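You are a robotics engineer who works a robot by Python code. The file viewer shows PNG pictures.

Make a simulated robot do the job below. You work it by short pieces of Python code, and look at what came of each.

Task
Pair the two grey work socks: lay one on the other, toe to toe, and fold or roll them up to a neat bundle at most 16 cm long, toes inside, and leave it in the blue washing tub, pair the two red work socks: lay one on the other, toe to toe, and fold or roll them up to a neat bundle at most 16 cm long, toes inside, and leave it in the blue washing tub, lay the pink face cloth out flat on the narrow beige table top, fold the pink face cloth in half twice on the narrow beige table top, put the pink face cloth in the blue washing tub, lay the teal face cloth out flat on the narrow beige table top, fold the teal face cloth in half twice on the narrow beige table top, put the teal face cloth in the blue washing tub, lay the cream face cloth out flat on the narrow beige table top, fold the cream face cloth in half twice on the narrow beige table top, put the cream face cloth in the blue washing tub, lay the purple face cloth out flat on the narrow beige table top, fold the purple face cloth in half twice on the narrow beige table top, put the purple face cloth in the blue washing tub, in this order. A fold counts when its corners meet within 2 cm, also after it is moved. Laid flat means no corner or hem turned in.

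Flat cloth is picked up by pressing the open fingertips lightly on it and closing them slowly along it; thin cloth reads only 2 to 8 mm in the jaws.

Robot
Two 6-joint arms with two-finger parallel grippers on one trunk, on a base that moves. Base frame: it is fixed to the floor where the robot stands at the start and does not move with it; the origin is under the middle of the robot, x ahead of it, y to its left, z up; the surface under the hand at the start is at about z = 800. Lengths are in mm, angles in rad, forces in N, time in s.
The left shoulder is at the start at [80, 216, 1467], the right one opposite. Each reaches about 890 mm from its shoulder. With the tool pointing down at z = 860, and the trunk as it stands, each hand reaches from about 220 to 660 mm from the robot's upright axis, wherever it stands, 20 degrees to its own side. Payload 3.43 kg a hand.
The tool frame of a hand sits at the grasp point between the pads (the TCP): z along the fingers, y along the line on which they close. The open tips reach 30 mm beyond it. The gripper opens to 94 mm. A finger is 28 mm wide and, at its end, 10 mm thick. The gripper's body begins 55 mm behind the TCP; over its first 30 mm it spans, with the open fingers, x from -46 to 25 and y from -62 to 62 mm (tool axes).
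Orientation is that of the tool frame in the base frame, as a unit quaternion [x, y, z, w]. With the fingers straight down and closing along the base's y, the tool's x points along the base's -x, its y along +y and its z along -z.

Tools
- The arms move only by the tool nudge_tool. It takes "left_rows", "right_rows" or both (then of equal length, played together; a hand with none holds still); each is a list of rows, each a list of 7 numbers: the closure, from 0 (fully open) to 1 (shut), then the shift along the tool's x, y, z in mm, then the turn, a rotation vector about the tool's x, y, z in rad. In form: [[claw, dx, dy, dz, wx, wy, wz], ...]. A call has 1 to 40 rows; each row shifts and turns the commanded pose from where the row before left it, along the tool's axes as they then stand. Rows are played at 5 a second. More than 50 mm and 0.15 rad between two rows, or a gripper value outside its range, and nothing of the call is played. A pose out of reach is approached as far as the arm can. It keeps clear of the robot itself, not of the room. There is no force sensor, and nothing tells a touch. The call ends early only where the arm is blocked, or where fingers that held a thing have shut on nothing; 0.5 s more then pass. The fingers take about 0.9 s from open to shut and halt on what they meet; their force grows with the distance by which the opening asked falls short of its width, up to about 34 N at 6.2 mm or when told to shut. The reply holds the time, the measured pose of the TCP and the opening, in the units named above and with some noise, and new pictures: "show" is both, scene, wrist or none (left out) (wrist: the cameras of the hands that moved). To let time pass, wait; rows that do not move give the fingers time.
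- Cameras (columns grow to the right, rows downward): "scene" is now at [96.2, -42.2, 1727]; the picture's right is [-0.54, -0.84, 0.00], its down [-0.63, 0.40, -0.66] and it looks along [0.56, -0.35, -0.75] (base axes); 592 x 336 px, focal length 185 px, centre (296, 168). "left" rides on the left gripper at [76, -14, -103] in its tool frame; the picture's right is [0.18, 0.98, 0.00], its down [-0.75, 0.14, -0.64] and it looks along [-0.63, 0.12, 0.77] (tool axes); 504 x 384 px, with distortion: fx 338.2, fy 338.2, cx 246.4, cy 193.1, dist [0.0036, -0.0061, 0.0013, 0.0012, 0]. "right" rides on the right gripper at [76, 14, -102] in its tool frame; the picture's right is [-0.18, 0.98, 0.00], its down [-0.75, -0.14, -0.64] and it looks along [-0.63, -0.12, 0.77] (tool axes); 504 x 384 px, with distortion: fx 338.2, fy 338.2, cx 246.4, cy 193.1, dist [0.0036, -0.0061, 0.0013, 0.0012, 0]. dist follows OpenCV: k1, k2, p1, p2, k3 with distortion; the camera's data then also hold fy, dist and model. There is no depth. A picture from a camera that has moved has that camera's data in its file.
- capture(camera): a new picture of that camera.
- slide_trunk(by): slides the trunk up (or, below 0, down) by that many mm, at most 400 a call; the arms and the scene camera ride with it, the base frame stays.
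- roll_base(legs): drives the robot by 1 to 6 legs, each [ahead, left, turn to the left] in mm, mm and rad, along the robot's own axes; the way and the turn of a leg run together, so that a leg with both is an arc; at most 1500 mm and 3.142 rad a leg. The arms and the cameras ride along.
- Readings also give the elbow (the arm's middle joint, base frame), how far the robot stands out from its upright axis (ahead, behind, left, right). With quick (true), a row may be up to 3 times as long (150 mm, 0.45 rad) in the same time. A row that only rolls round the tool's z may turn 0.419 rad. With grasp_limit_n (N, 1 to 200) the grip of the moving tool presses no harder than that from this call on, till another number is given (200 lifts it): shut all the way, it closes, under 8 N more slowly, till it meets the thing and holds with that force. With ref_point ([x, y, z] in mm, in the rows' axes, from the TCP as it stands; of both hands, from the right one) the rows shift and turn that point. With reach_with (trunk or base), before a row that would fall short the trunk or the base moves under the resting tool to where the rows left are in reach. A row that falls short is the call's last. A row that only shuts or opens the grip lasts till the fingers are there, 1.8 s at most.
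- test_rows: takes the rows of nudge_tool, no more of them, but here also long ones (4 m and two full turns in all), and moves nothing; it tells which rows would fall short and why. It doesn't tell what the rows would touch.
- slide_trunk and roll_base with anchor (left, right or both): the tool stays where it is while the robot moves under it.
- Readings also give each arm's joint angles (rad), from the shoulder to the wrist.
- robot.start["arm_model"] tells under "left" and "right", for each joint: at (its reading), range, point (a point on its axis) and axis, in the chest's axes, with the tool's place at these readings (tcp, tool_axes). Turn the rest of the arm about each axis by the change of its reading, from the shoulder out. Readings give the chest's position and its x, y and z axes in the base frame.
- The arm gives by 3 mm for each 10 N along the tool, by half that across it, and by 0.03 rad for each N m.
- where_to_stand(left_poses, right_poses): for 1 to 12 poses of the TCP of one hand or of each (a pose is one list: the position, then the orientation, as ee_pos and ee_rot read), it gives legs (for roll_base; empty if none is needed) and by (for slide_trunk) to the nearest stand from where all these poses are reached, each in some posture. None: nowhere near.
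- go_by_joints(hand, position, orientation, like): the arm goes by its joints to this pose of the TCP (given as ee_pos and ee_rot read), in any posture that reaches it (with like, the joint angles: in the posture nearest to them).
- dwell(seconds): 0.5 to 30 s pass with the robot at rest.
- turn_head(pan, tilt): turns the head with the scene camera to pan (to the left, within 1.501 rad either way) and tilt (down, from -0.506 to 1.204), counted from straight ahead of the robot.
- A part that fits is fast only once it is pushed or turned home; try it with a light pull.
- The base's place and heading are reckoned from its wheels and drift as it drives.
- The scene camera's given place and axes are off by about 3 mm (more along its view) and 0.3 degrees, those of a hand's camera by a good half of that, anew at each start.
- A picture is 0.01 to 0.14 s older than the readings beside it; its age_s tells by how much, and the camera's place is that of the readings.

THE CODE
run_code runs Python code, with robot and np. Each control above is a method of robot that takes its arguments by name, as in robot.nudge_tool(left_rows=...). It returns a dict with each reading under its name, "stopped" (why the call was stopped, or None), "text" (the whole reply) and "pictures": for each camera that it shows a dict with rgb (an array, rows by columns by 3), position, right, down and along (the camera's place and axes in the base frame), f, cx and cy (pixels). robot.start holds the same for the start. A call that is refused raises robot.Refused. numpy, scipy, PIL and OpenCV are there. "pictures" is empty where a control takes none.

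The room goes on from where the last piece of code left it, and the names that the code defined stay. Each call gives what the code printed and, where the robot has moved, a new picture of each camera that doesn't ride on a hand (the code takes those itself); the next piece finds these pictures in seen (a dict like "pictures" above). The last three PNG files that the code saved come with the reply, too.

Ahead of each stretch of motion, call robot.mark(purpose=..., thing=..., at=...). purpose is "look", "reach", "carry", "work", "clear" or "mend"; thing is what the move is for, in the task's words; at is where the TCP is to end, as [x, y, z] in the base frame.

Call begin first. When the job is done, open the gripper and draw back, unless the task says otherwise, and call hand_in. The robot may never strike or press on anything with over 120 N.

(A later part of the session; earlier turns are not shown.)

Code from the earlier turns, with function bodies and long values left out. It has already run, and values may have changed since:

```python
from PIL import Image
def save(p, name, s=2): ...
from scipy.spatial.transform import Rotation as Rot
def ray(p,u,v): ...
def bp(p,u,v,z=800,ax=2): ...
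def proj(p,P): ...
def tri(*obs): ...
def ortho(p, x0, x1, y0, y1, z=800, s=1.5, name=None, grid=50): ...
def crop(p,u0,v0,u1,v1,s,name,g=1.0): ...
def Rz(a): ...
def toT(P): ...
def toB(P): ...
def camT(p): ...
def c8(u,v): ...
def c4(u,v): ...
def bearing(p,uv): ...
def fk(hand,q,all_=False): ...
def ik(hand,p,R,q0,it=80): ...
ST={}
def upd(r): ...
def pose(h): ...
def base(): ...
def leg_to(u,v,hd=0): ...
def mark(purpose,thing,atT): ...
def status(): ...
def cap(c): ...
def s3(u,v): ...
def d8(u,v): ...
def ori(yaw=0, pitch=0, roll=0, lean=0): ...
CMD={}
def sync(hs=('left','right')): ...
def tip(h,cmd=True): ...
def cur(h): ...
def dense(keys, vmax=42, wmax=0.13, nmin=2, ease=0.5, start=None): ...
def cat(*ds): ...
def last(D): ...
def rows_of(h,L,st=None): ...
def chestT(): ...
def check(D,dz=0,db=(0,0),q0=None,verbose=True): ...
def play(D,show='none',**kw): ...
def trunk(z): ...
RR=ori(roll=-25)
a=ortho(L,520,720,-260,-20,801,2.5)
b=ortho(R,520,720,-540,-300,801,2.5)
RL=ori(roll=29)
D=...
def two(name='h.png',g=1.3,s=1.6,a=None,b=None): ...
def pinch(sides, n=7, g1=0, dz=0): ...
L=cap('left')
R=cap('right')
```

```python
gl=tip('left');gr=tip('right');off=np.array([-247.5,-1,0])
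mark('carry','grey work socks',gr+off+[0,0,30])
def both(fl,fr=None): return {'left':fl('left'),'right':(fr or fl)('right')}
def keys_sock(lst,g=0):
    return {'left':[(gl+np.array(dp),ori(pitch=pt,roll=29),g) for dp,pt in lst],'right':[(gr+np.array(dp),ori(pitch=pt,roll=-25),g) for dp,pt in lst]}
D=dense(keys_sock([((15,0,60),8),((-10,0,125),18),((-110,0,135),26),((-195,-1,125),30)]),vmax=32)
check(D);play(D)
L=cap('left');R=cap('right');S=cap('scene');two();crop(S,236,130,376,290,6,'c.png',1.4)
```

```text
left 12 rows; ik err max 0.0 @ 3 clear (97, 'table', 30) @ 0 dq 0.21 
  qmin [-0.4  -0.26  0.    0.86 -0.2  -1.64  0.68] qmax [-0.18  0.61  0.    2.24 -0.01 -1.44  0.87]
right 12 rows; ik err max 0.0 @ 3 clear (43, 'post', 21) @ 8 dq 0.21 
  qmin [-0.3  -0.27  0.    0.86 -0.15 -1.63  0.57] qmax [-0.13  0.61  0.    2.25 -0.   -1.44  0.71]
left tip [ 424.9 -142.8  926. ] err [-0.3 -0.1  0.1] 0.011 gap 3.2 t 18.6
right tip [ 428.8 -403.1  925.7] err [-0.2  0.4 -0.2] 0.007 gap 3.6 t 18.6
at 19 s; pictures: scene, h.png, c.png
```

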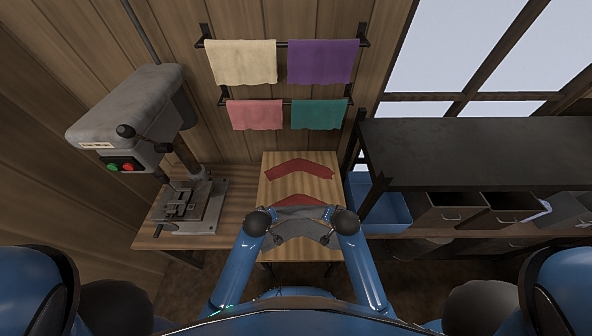

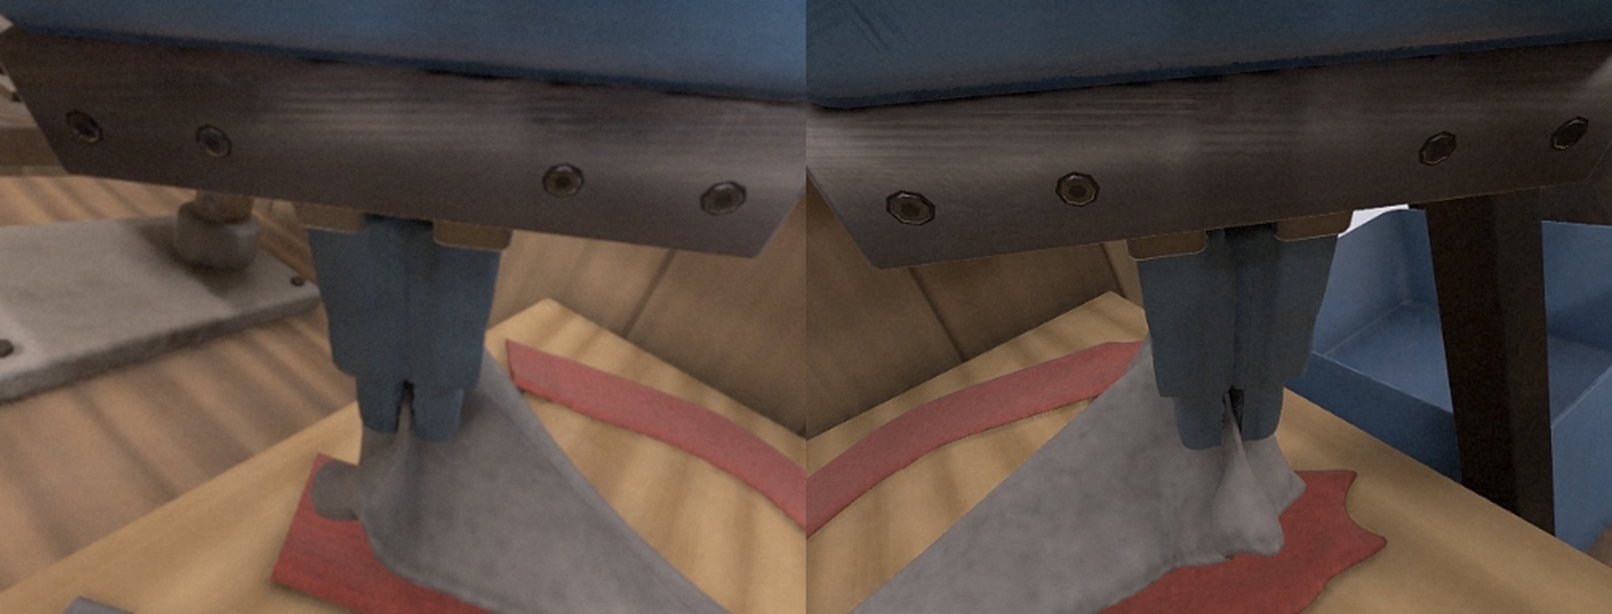

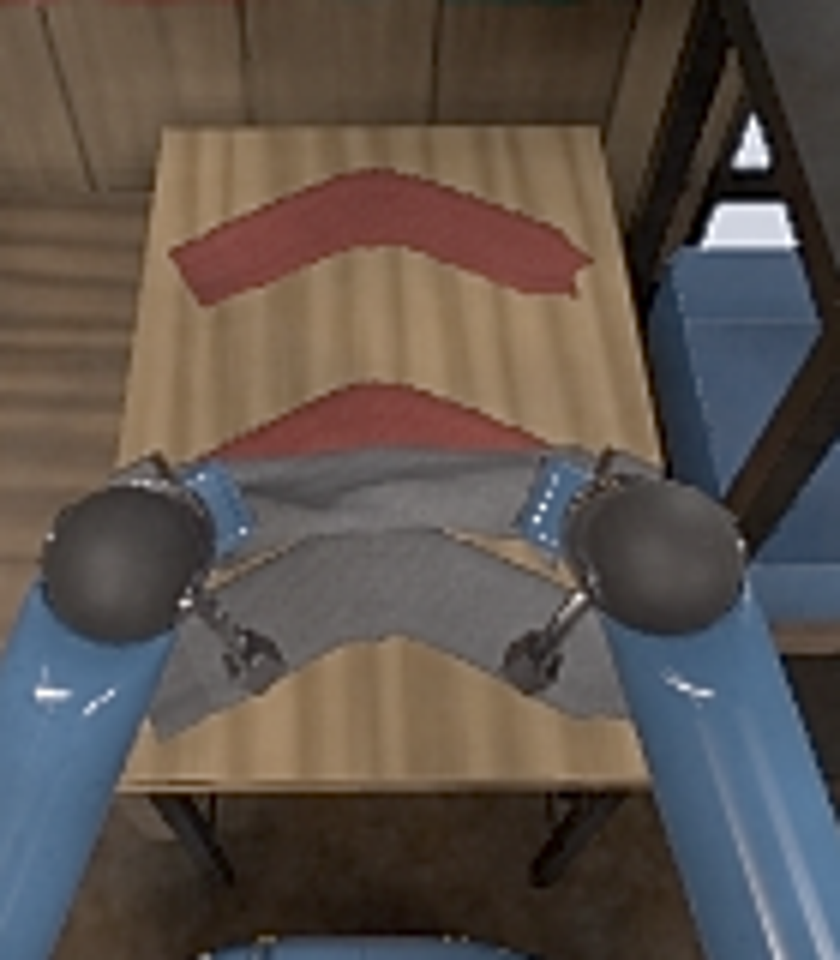

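```python
K={'left':[(gl+(-200,0,65),ori(pitch=22,roll=29),0),(gl+(-228,4,28),ori(pitch=10,roll=29),0),(gl+(-247.5,-1,4),RL,0)],
   'right':[(gr+(-200,-2,65),ori(pitch=22,roll=-25),0),(gr+(-228,-6,28),ori(pitch=10,roll=-25),0),(gr+(-247.5,-1,4),RR,0)]}
D=dense(K,vmax=[30,22,14]);check(D);play(D)
L=cap('left');R=cap('right');two('h0.png')
def unpinch(sides,g1=48,n=5,dz=0):
    D={}
    for h,s in sides.items():
        t,R,g=cur(h);y=R[:,1].copy();y[2]=0;L_=[]
        for i in range(1,n+1):
            gg=5+(g1-5)*i/n
            L_.append((t-s*y*(gg-5)/2+[0,0,dz],R,gg))
        D[h]=L_
    return D
mark('clear','grey work socks',tip('right')+[0,0,30])
play(unpinch({'left':-1,'right':1}))
L=cap('left');R=cap('right');two()
```

```text
left 8 rows; ik err max 0.0 @ 3 clear (88, 'table', 20) @ 7 dq 0.08 
  qmin [-0.4  -0.26  0.    1.85 -0.19 -1.72  0.82] qmax [-0.32 -0.13  0.    2.2  -0.   -1.47  0.88]
right 8 rows; ik err max 0.0 @ 3 clear (45, 'post', 20) @ 2 dq 0.08 
  qmin [-0.3  -0.27  0.    1.85 -0.14 -1.72  0.67] qmax [-0.24 -0.14  0.    2.21 -0.   -1.46  0.71]
left tip [ 373.8 -143.6  806.7] err [ 0.9 -0.6  1.7] 0.005 gap 3.2 t 21.2
right tip [ 376.  -403.4  805.8] err [-0.6  0.1  0.8] 0.002 gap 3.6 t 21.2
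left tip [ 361.7 -125.2  805.8] err [-0.9 -1.1  0.8] 0.006 gap 48.2 t 22.7
right tip [ 366.3 -422.3  805.3] err [-1.1  0.6  0.3] 0.005 gap 47.9 t 22.7
at 23 s; pictures: scene, h0.png, h.png
```

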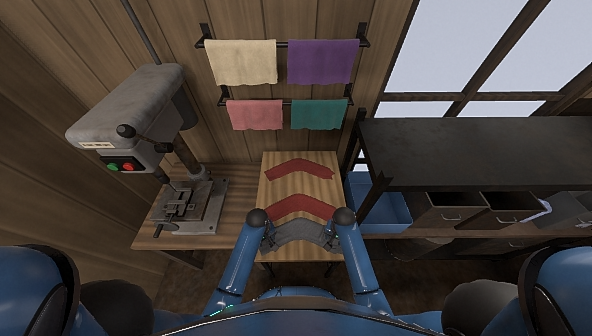

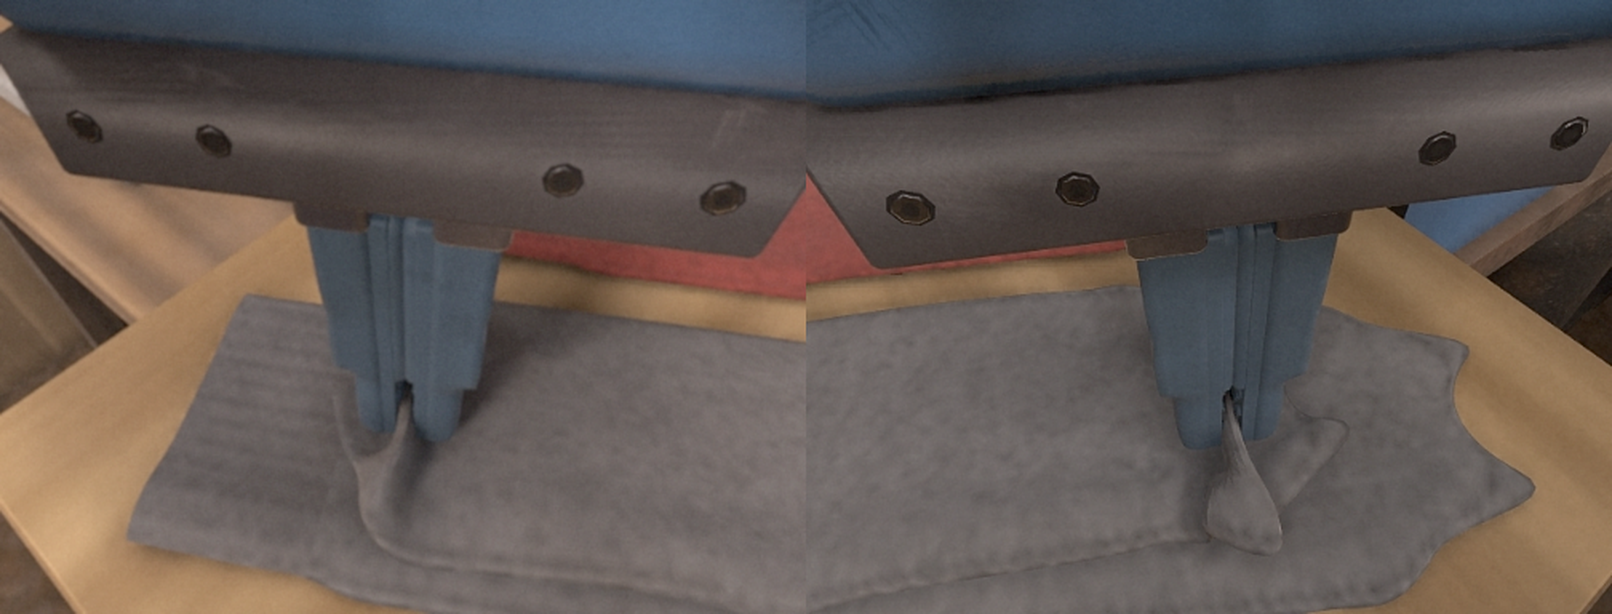

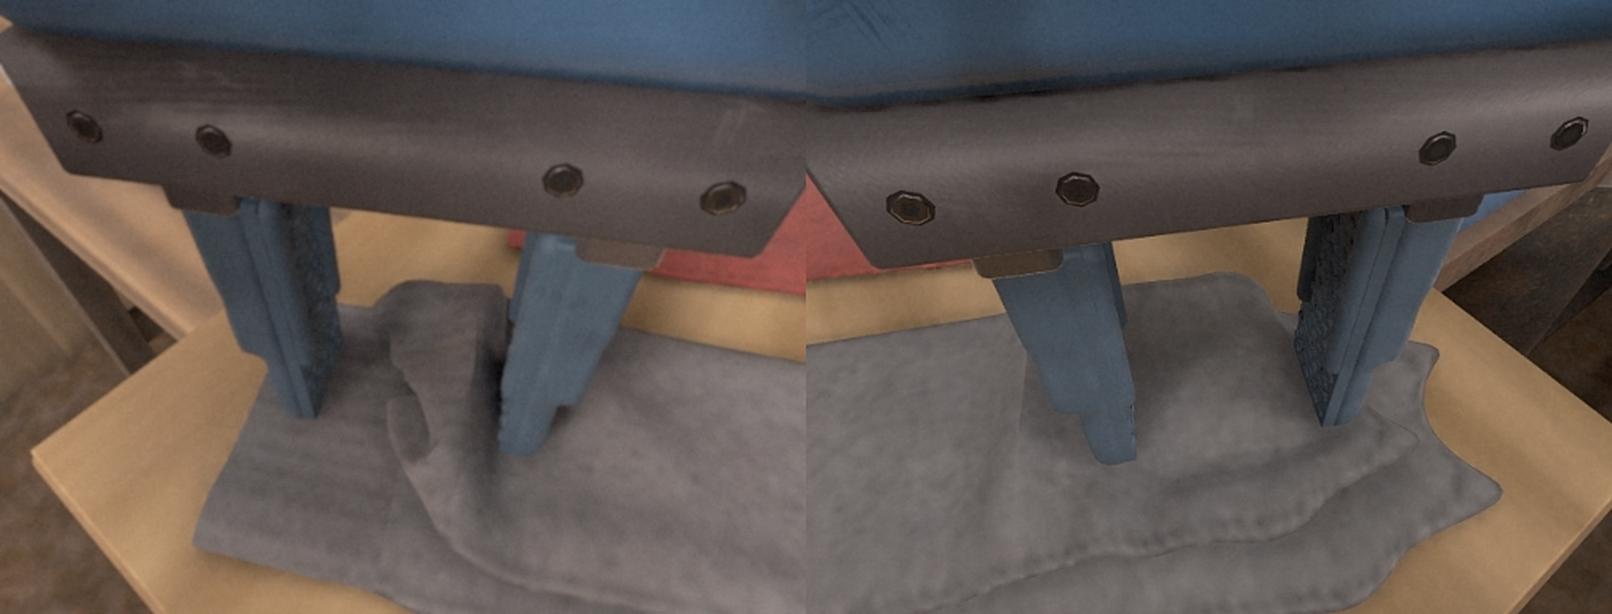

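```python
D=dense({'left':[(tip('left')+(15,0,70),ori(roll=29,pitch=3),60)],'right':[(tip('right')+(15,0,70),ori(roll=-25,pitch=3),60)]})
check(D);play(D)
L=cap('left');R=cap('right');S=cap('scene');two()
a=ortho(L,280,500,-280,-30,804,2.5);b=ortho(R,280,500,-520,-280,804,2.5);Image.fromarray(np.hstack([a,b])).save('o.png')
ortho(S,260,640,-530,-30,803,2,'o2.png')
```

```text
left 3 rows; ik err max 0.0 @ 2 clear (110, 'table', 30) @ 0 dq 0.06 
  qmin [-0.27 -0.17  0.    1.95 -0.01 -1.89  0.77] qmax [-0.27 -0.14  0.    2.07 -0.   -1.77  0.78]
right 3 rows; ik err max 0.0 @ 2 clear (39, 'post', 20) @ 2 dq 0.06 
  qmin [-0.18 -0.17  0.    1.95 -0.01 -1.88  0.61] qmax [-0.18 -0.14  0.    2.08 -0.   -1.77  0.62]
left tip [ 377.1 -124.7  875.5] err [-0.3 -0.5  0.5] 0.009 gap 60.1 t 23.9
right tip [ 381.8 -422.4  875.2] err [-0.5  0.7  0.2] 0.008 gap 59.8 t 23.9
at 24 s; pictures: scene, h.png, o.png, o2.png
```

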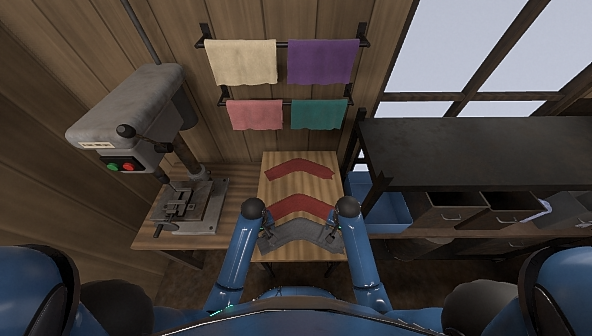

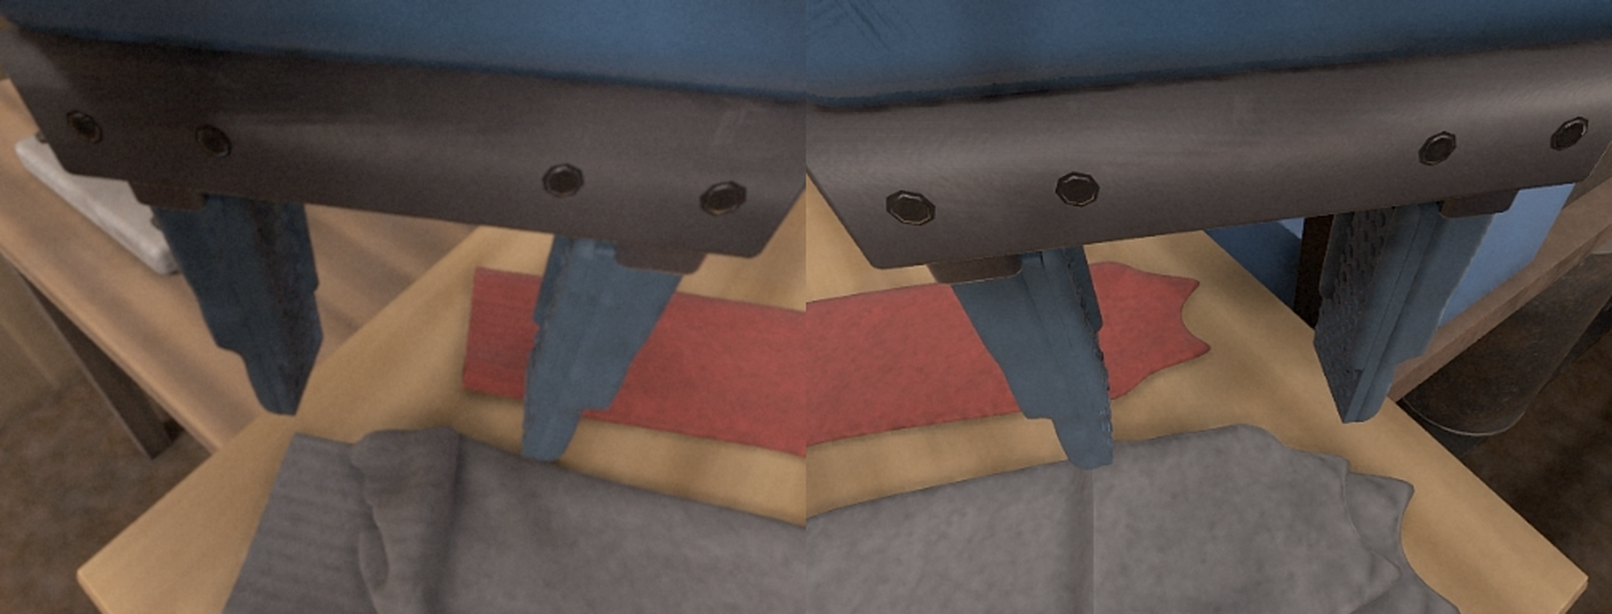

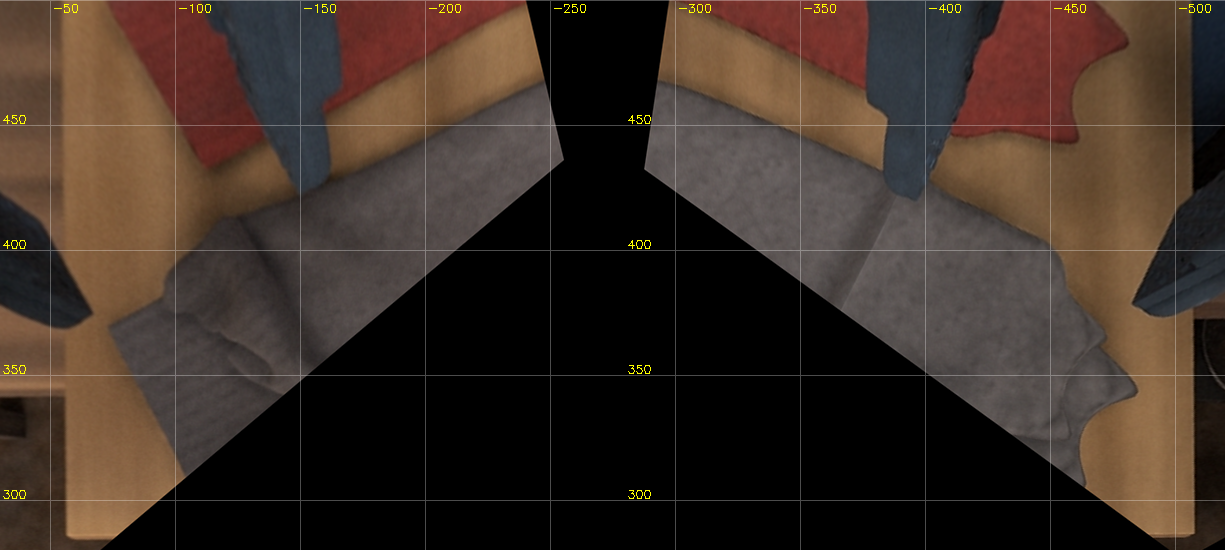

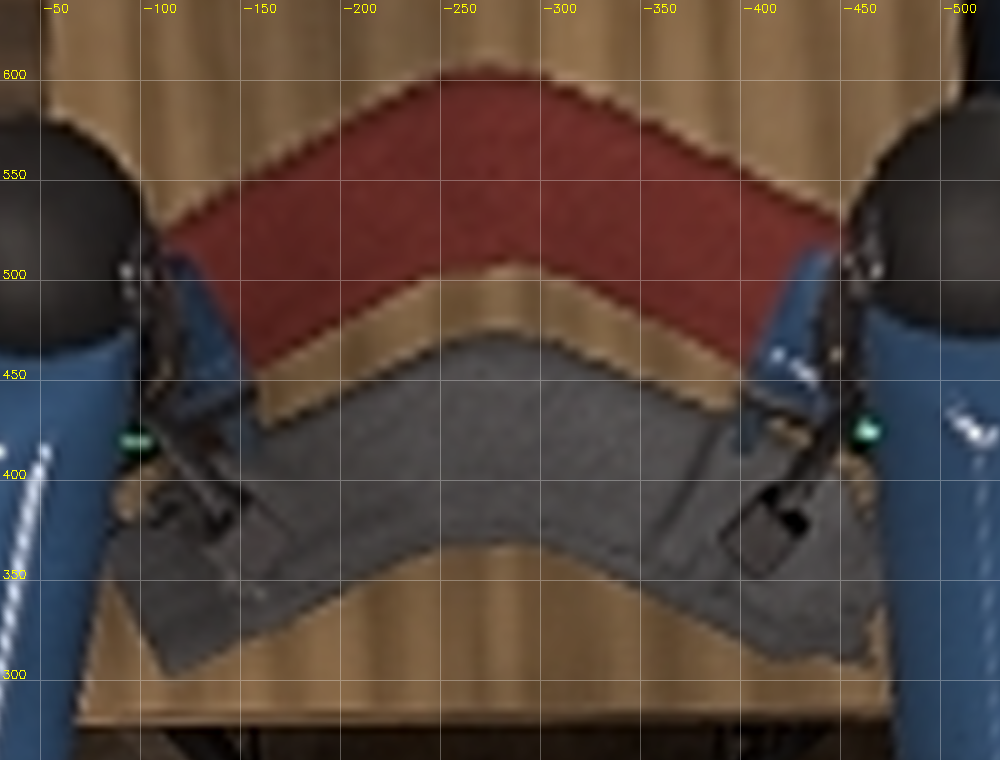

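```python
mark('mend','grey work socks',(369,-130,839))
e=np.array([.485,-.875,0]);n_=np.array([.875,.485,0])
c0=np.array([369,-130,809.])
D=cat(dense({'left':[(c0+(0,0,20),RL,42),(c0,RL,40)]},vmax=[35,14]))
D=cat(D,dense({'left':[(c0,RL,20),(c0,RL,0)]},start=last(D),nmin=4))
D['left'].append(D['left'][-1])
play(D);La=cap('left')
play(dense({'left':[(c0+(0,0,30)-6*n_-4*e,RL,0)]},vmax=18))
L=cap('left');two(a=La,b=L)
```

```text
left tip [ 369.  -131.2  809.2] err [ 0.  -1.1  0.2] 0.005 gap 5.8 t 31.9
left tip [ 361.2 -130.4  838.8] err [-0.6 -0.9 -0.2] 0.005 gap 5.8 t 32.8
at 33 s; pictures: scene, h.png
```

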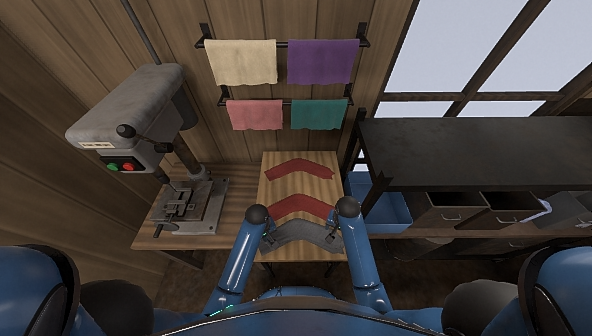

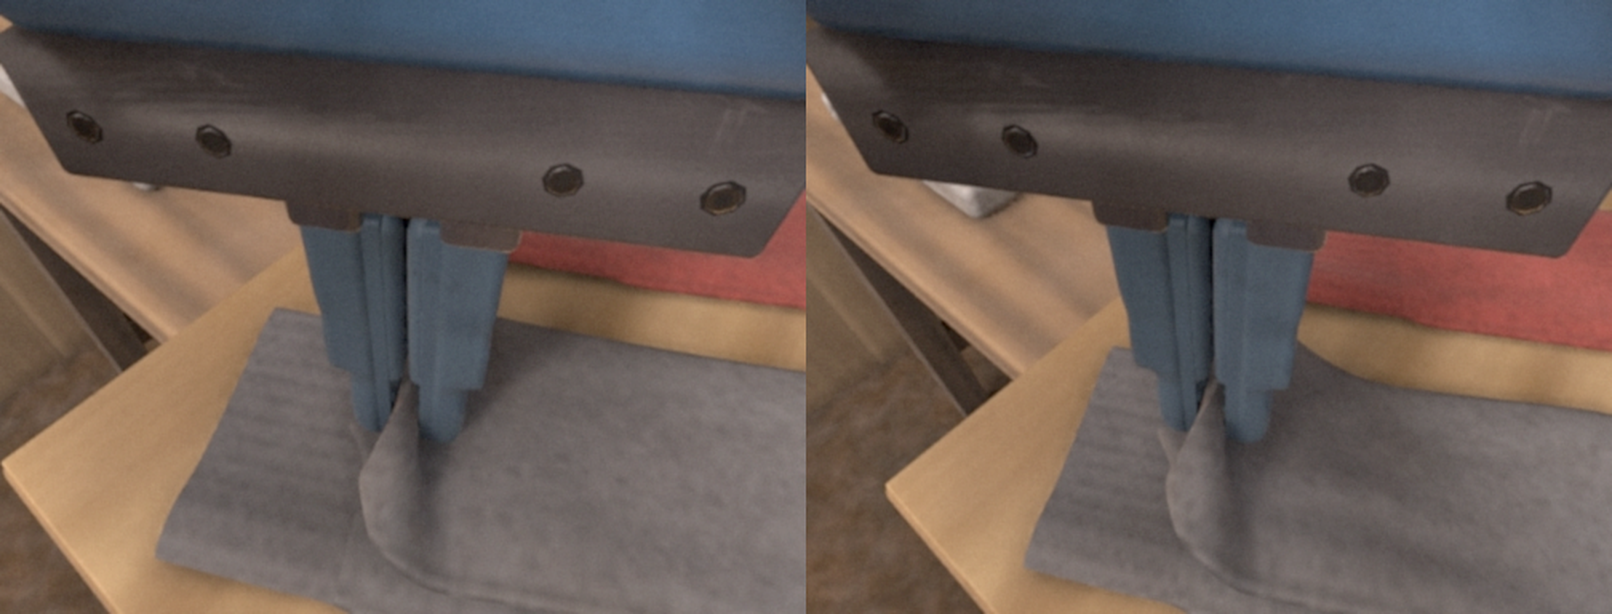

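```python
def zoom(p,name,box=(170,20,380,200),s=5,g=1.2,con=1.8):
    a=p['rgb'][box[1]:box[3],box[0]:box[2]][::-1,::-1].astype(float)
    m=a.mean();a=np.clip((a-m)*con+128,0,255).astype(np.uint8)
    Image.fromarray(a).resize((a.shape[1]*s,a.shape[0]*s),Image.BICUBIC).save(name)
zoom(L,'z.png',con=3)
S=cap('scene');crop(S,250,205,310,265,14,'c.png',1.5)
```

```text
at 33 s; pictures: z.png, c.png
```

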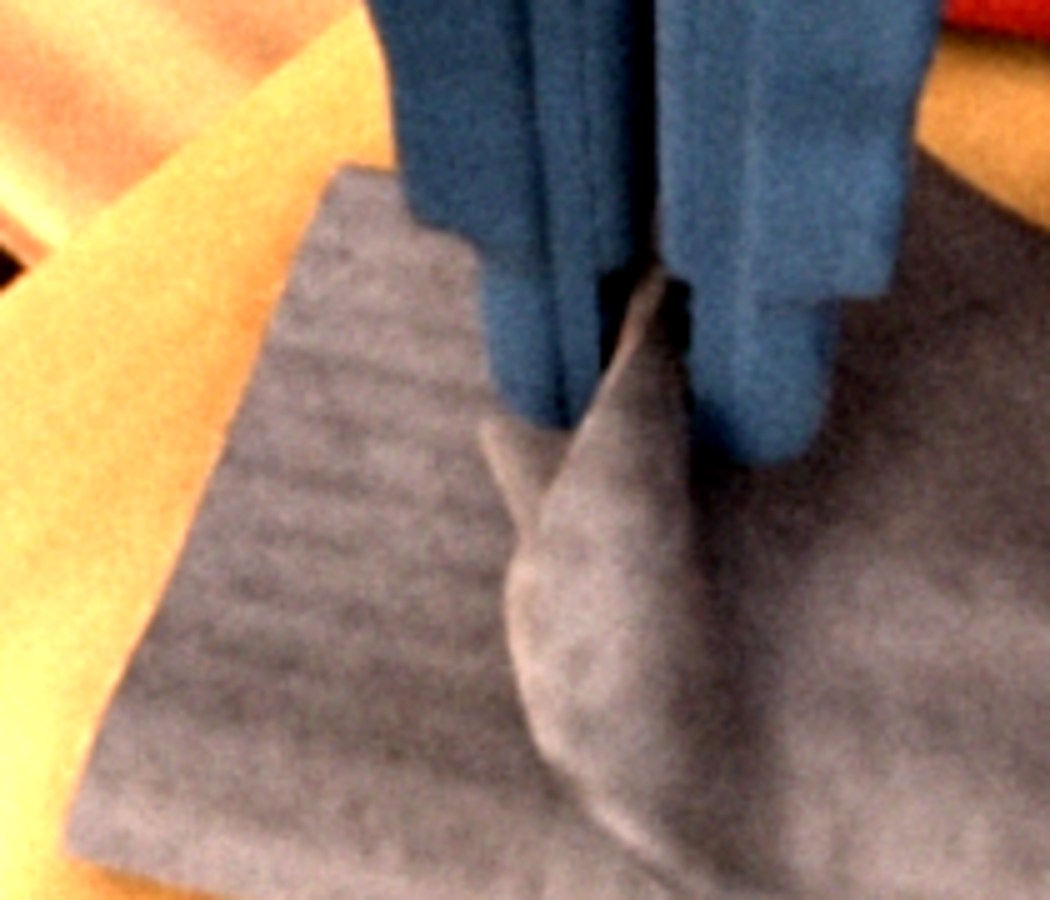

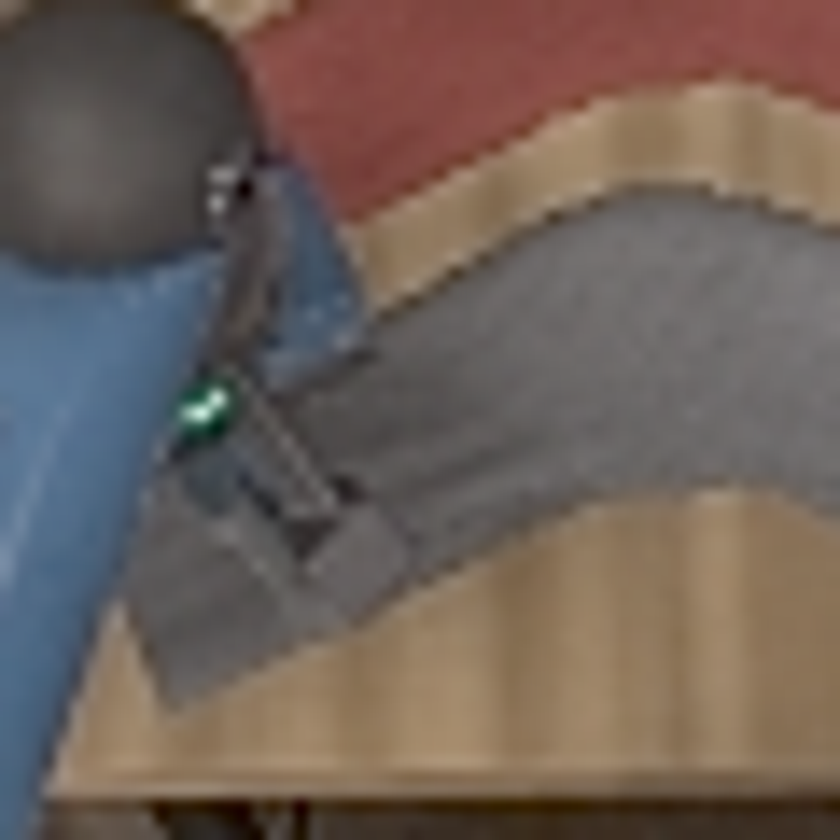

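```python
t0=tip('left')
Rt=ori(roll=29)
p1=np.array([366,-145,805.])
D=dense({'left':[((362,-133,826),Rt,0),((365,-142,813),Rt,0),(p1,Rt,0)]},vmax=9)
play(D);La=cap('left');zoom(La,'z.png',con=2.5)
```

```text
left tip [ 366.6 -146.5  807.4] err [ 0.5 -1.3  2.4] 0.007 gap 5.8 t 34.3
at 34 s; pictures: scene, z.png
```

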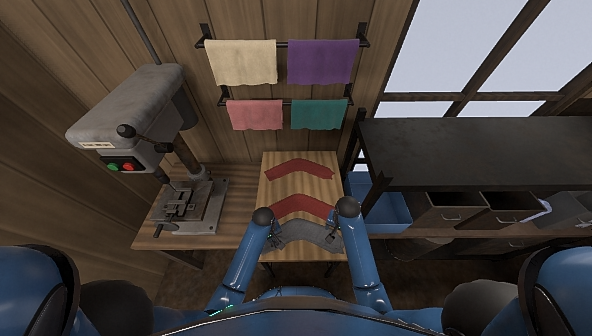

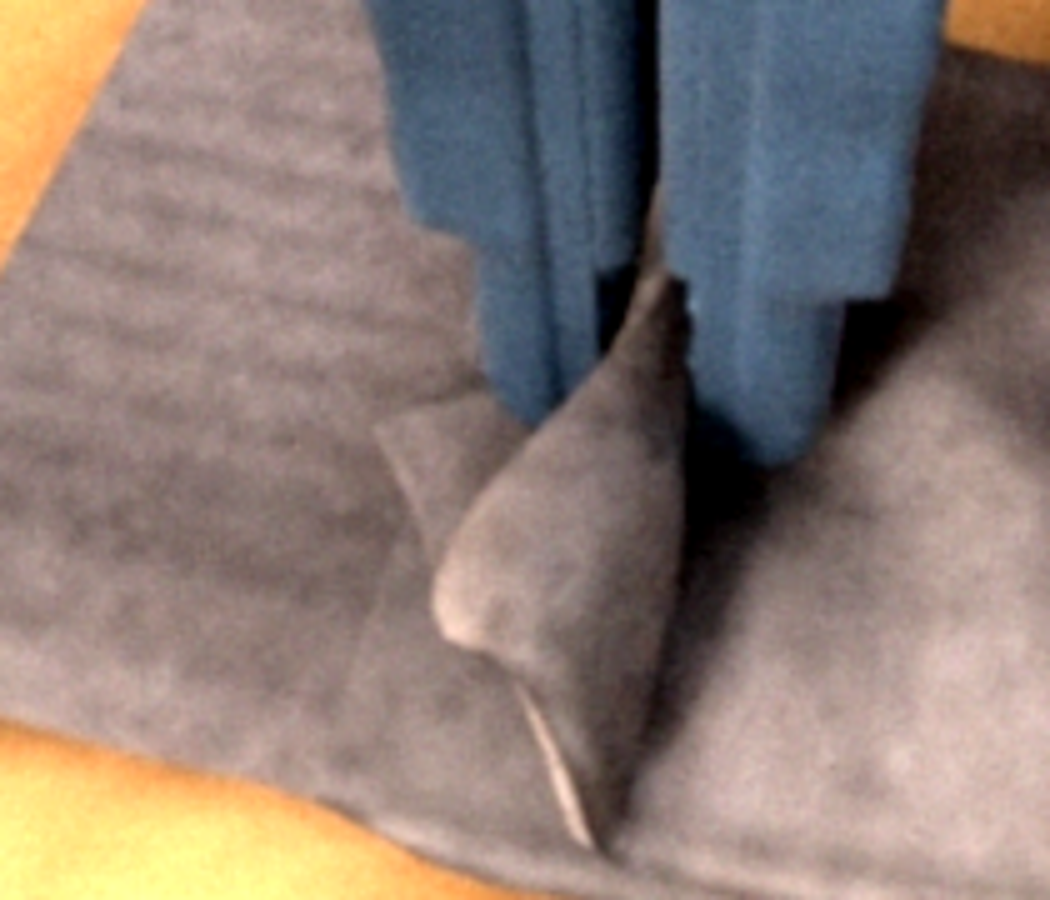

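```python
Rt=RL@Rot.from_rotvec([np.radians(2.5),0,0]).as_matrix()
print(Rt[:,1])
t,_,_=cur('left');D={'left':[(t-e*(g-5)/2+[0,0,.5],Rt,g) for g in (12,20,29,38,47,56,56)]}
play(D);La=cap('left')
play(dense({'left':[(tip('left')+(10,0,60),RL,56)]}))
L=cap('left');two(a=La,b=L)
```

```text
[-0.48434819  0.87378726 -0.04361939]
left tip [ 353.6 -123.8  806. ] err [-0.1 -1.   0.5] 0.007 gap 56.2 t 36.0
left tip [ 363.  -123.7  865.7] err [-0.5 -0.9  0.2] 0.006 gap 56.2 t 37.1
at 37 s; pictures: scene, h.png
```

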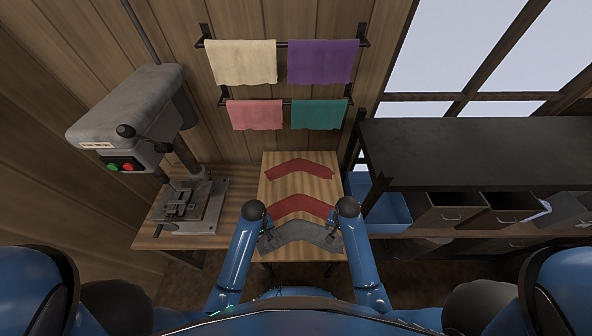

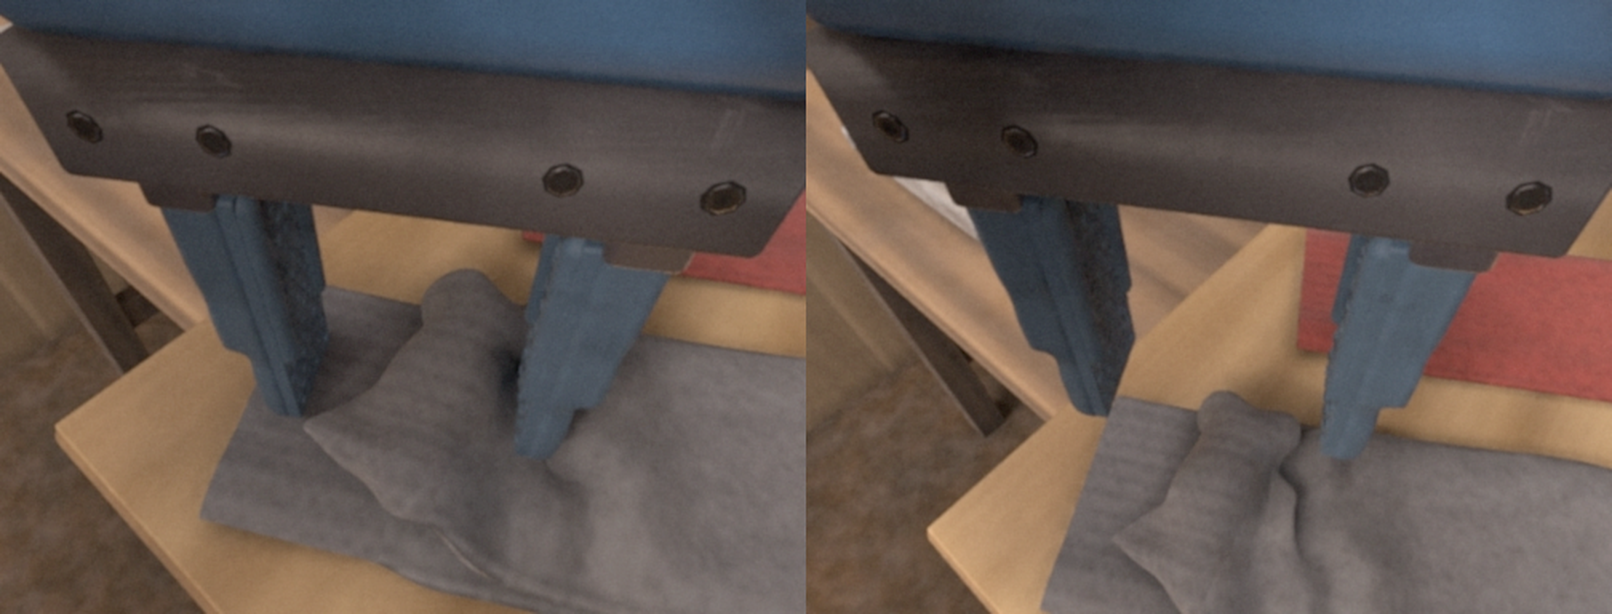

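```python
def tilt(R,dirv,deg):
    # lean so that the fingers point towards the horizontal direction dirv
    dv=np.array(dirv,float);dv/=np.linalg.norm(dv);ax=np.cross([0,0,-1.],dv)
    return Rot.from_rotvec(ax*np.radians(deg)).as_matrix()@R
f_=np.array([.42,.907,0]);c1=np.array([362,-423,803.5])
mark('reach','grey work socks',c1+[0,0,30])
PARKL=(np.array([440,-10,1020.]),ori(pitch=40,roll=0),56)
D=dense({'left':[((395,-80,940),ori(pitch=18,roll=18),56),PARKL],'right':[(c1+(0,0,22),RR,44),(c1,RR,44)]},vmax=40)
check(D);play(D)
play(pinch({'right':1},n=6,dz=.5))
R=cap('right');save(R['rgb'][::-1,::-1],'r.png')
```

```text
left 8 rows; ik err max 0.0 @ 6 clear (74, 'knob', 25) @ 7 dq 0.15 
  qmin [-0.25 -0.27  0.    2.11 -0.04 -1.89 -0.13] qmax [ 0.16 -0.17  0.    2.5   0.11 -1.53  0.72]
right 8 rows; ik err max 0.0 @ 6 clear (42, 'post', 20) @ 0 dq 0.04 
  qmin [-0.19 -0.19  0.    1.9  -0.01 -1.86  0.62] qmax [-0.18 -0.15  0.    2.06 -0.   -1.71  0.62]
left tip [ 439.5   -9.4 1019.6] err [-0.5  0.6 -0.4] 0.008 gap 56.2 t 39.5
right tip [ 361.7 -422.5  804.6] err [-0.3  0.5  1.1] 0.002 gap 42.1 t 39.5
right tip [ 369.8 -405.1  804.6] err [-0.5  0.3  0.6] 0.002 gap 7.6 t 41.2
at 41 s; pictures: scene, r.png
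```

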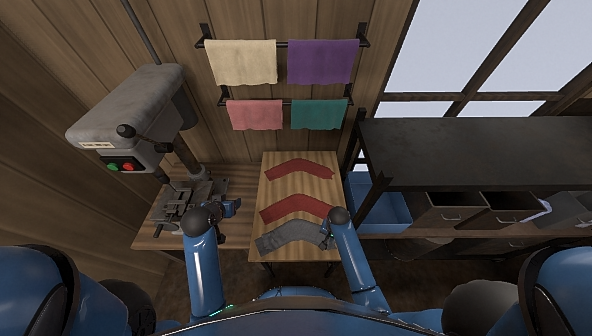

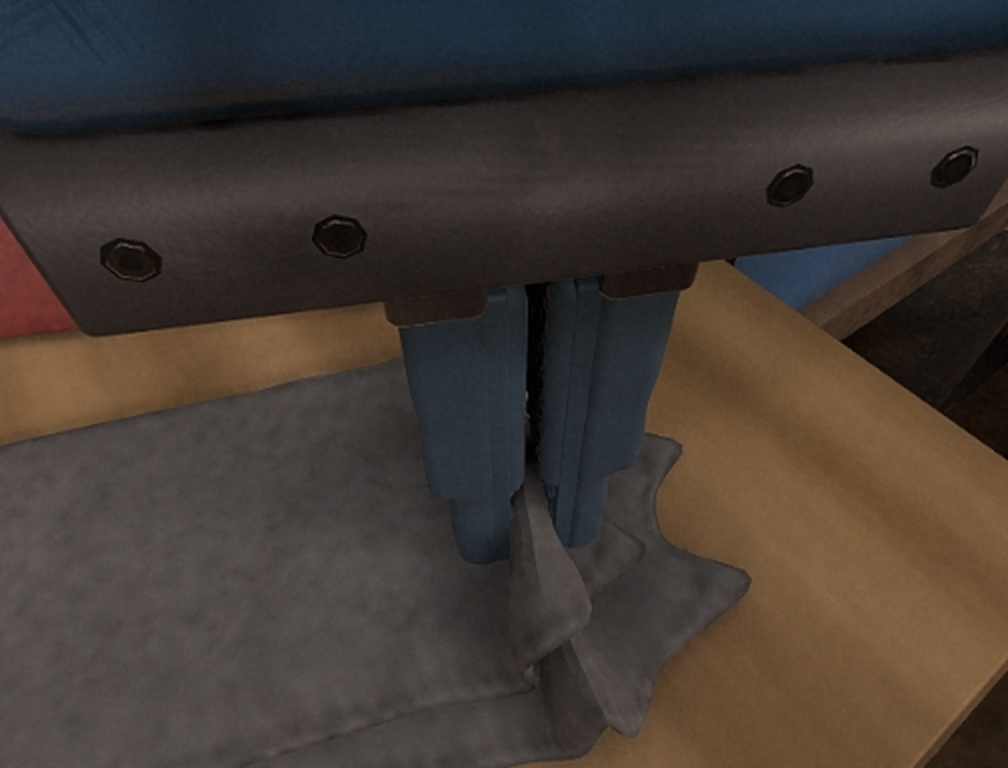

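```python
def fold_arc(h,dirv,r,z0,zend,tl,R_,g=0,rend=None,up=None):
    t,_,_=cur(h);dv=np.array(dirv,float);dv/=np.linalg.norm(dv);C=t+dv*r;C[2]=z0;rend=rend or r-4;up=up or r-2
    K=[]
    for a,fr in ((35,0),(65,.15),(95,.4),(125,.7),(150,.92)):
        rr=r-2+(rend-r+2)*max(0,a-90)/90
        K.append((C-dv*rr*np.cos(np.radians(a))+[0,0,up*np.sin(np.radians(a))+(zend-z0)*max(0,a-90)/180],tilt(R_,-dv,tl*fr),g))
    p=C+dv*rend;p[2]=zend;K.append((p,tilt(R_,-dv,tl),g))
    return K
def slip_out(h,g=22,back=38,rise=8):
    t,R,_=cur(h);y=R[:,1]*np.sign(R[2,1])
    t1=t+y*(g-7)/2
    return [(t1,R,g),(t1,R,g),(t1-R[:,2]*back*.4,R,g),(t1-R[:,2]*back+[0,0,rise],R,g)]
K=fold_arc('right',f_,52,805,818,40,RR)
mark('work','grey work socks',K[-1][0]+[0,0,25])
D=dense({'right':K},vmax=24);check(D);play(D);Ra=cap('right')
play({'right':slip_out('right')})
R=cap('right');two(a=Ra,b=R);S=cap('scene');ortho(S,260,640,-530,-30,803,2,'o2.png')
```

```text
right 9 rows; ik err max 28.8 @ 6 clear (41, 'table', 24) @ 8 dq 0.23 
  qmin [-0.65 -0.15  0.    0.97 -0.34 -2.01  0.68] qmax [-0.25  0.44  0.    1.94  0.   -1.75  1.03]
right tip [ 391.2 -359.5  852.1] err [-26.4 -56.   40.3] 0.465 gap 7.6 t 43.0
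right tip [ 388.7 -366.   852.3] err [-36.7 -79.5  -1.4] 0.465 gap 22.3 t 43.7
at 44 s; pictures: scene, h.png, o2.png
```

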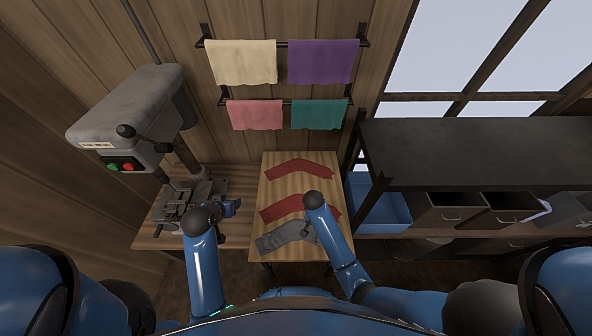

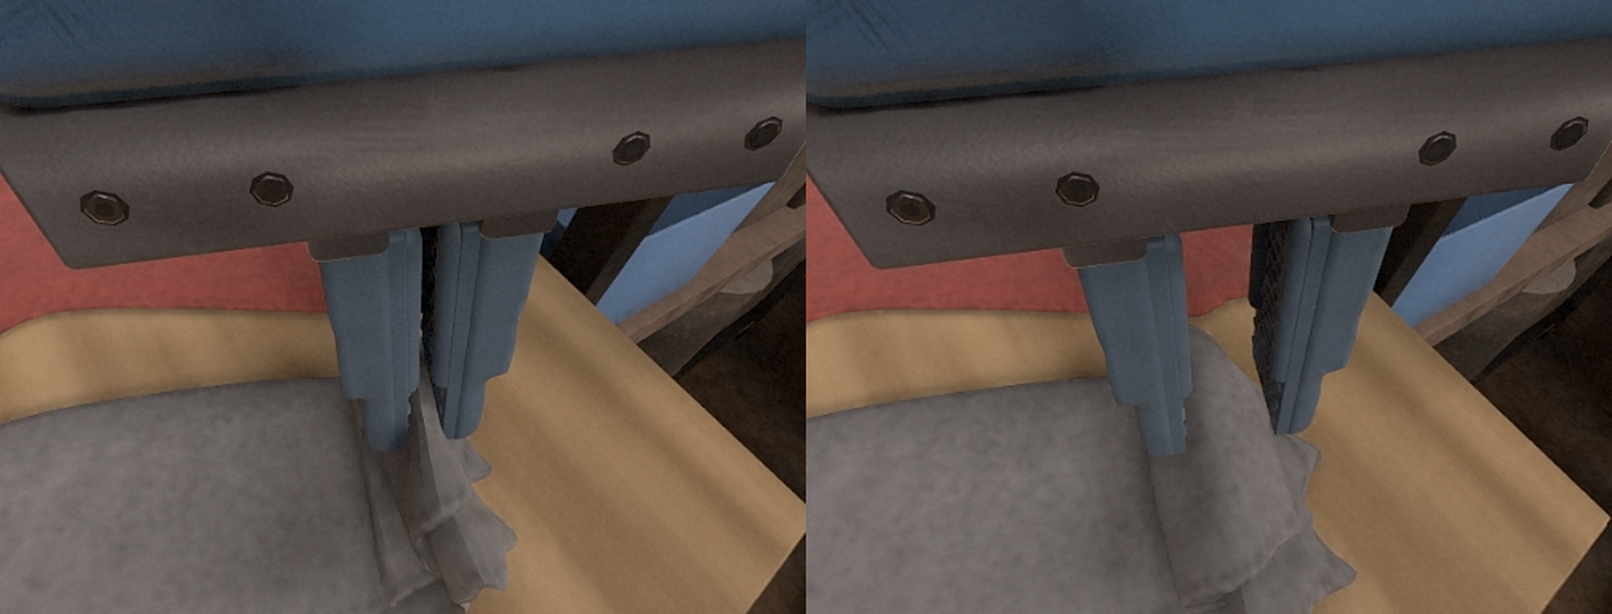

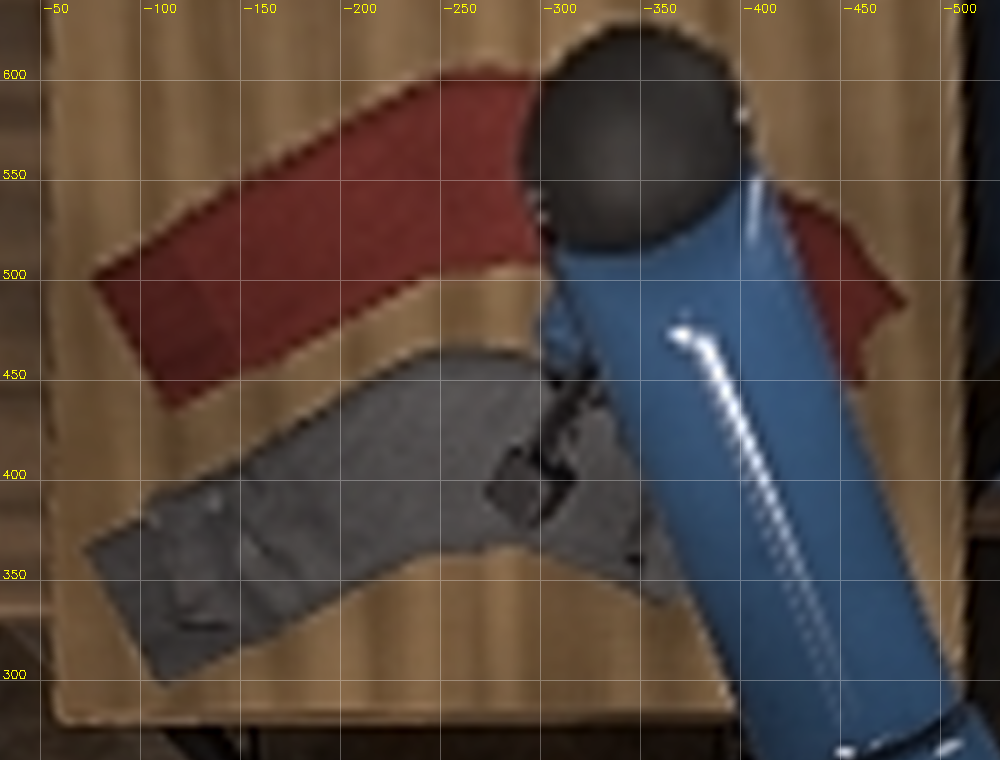

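```python
_check=check
def feasible(D,dz=0,db=(0,0)):
    c,A=chestT();c=c+[db[0],db[1],dz];worst=0
    for h,L_ in D.items():
        q=np.array(ST[h+'_joint angles'])
        for t,R_,g in L_:
            q,e_=ik(h,A.T@(np.array(t)-30*R_[:,2]-c),A.T@R_,q);worst=max(worst,e_)
    return worst
_play=play
def play(D,tol=8,force=False,**kw):
    w=feasible(D)
    if w>1.5 and not force: raise RuntimeError('IK error %.1f, nothing played'%w)
    r=_play(D,**kw)
    for h in D:
        if np.linalg.norm(pose(h)[0]-CMD[h][0])>tol or r['stopped']:
            print(r['text']);raise RuntimeError('fell short')
    return r
status();print(robot.test_rows(right_rows=[[.76,0,0,0,0,0,0]])['text'])
zoom(R,'z.png',box=(130,0,380,230),s=4,con=2.2)
for z in (805,825,845): print(z,[bp(R,u,v,z).round() for u,v in [(255,120),(250,30),(265,170),(185,100),(160,25)]])
```

```text
t 43.7 base [   1. -261.] 0.001 chest z 1394.8
left [ 420.4   -9.9 1042.7] z [ 0.64  0.   -0.77] y [-0.01  1.   -0.01] gap 56.2 q [0.166, -0.274, 0.0, 2.499, 0.106, -1.534, -0.124] elb [  18.  -55. 1036.]
right [ 391.5 -359.6  881.5] z [-0.09 -0.21 -0.97] y [ 0.41  0.88 -0.23] gap 22.3 q [-0.45, 0.04, 0.0, 1.794, -0.166, -2.009, 0.831] elb [ 125. -454. 1034.]
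every row is in reach
805 [array([ 402., -383.,  805.]), array([ 359., -356.,  805.]), array([ 436., -399.,  805.]), array([ 370., -413.,  805.]), array([ 332., -396.,  805.])]
825 [array([ 394., -373.,  825.]), array([ 357., -349.,  825.]), array([ 424., -386.,  825.]), array([ 366., -399.,  825.]), array([ 333., -384.,  825.])]
845 [array([ 387., -362.,  845.]), array([ 354., -342.,  845.]), array([ 413., -374.,  845.]), array([ 363., -385.,  845.]), array([ 333., -372.,  845.])]
at 44 s; pictures: scene, z.png
```

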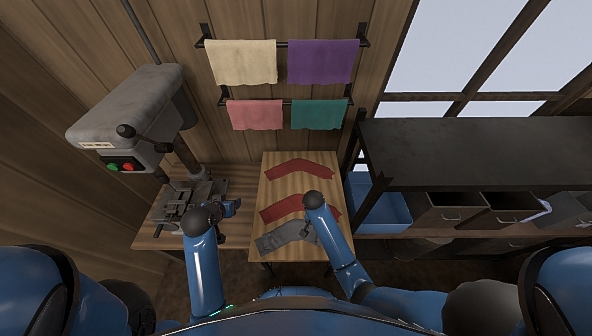

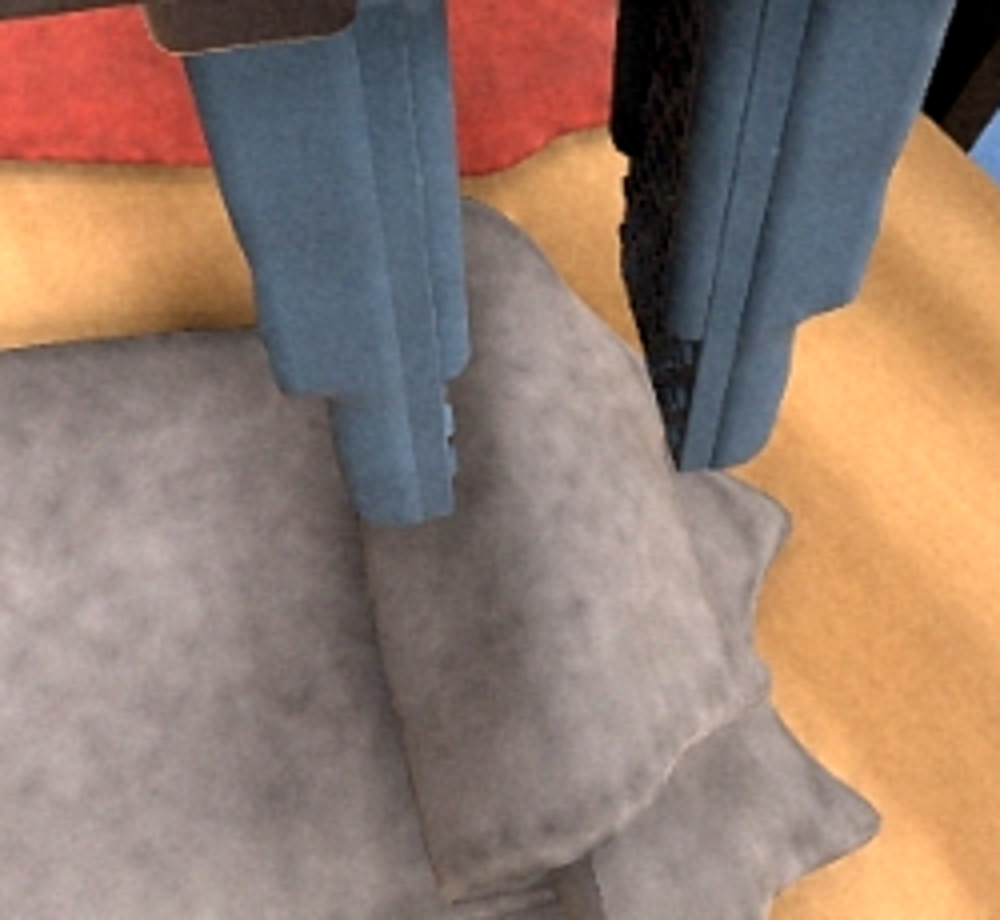

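```python
sync(['right'])
Rg=tilt(RR,-f_,11);c2=np.array([384,-362,811.5])
mark('mend','grey work socks',c2+[0,0,30])
D=dense({'right':[(c2+(2,0,20),Rg,36),(c2,Rg,36)]},vmax=14);play(D)
Ra=cap('right')
def pinch3(h,s,n=5,dz=0):
    t,R_,g=cur(h);return {h:[(t+s*R_[:,1]*(g-7)*min(i,n)/n/2+[0,0,dz],R_,g*(1-min(i,n)/n)) for i in range(1,n+2)]}
play(pinch3('right',1))
R=cap('right');two(a=Ra,b=R)
for pt in (0,15,25):
  for tl in (15,25,35):
    Re=tilt(ori(pitch=pt,roll=-25),-f_,tl);print(pt,tl,round(feasible(dense({'right':[((403,-312,818),Re,0)]})),1),end=' | ')
```

```text
right tip [ 383.9 -361.   812.2] err [-0.1  1.   0.7] 0.002 gap 36.4 t 45.1
right tip [ 389.9 -348.7  810.2] err [0.  0.5 1.4] 0.005 gap 8.6 t 46.4
0 15 0.0 | 0 25 0.0 | 0 35 8.7 | 15 15 0.0 | 15 25 0.0 | 15 35 0.0 | 25 15 0.0 | 25 25 0.0 | 25 35 0.0 |
at 46 s; pictures: scene, h.png
```

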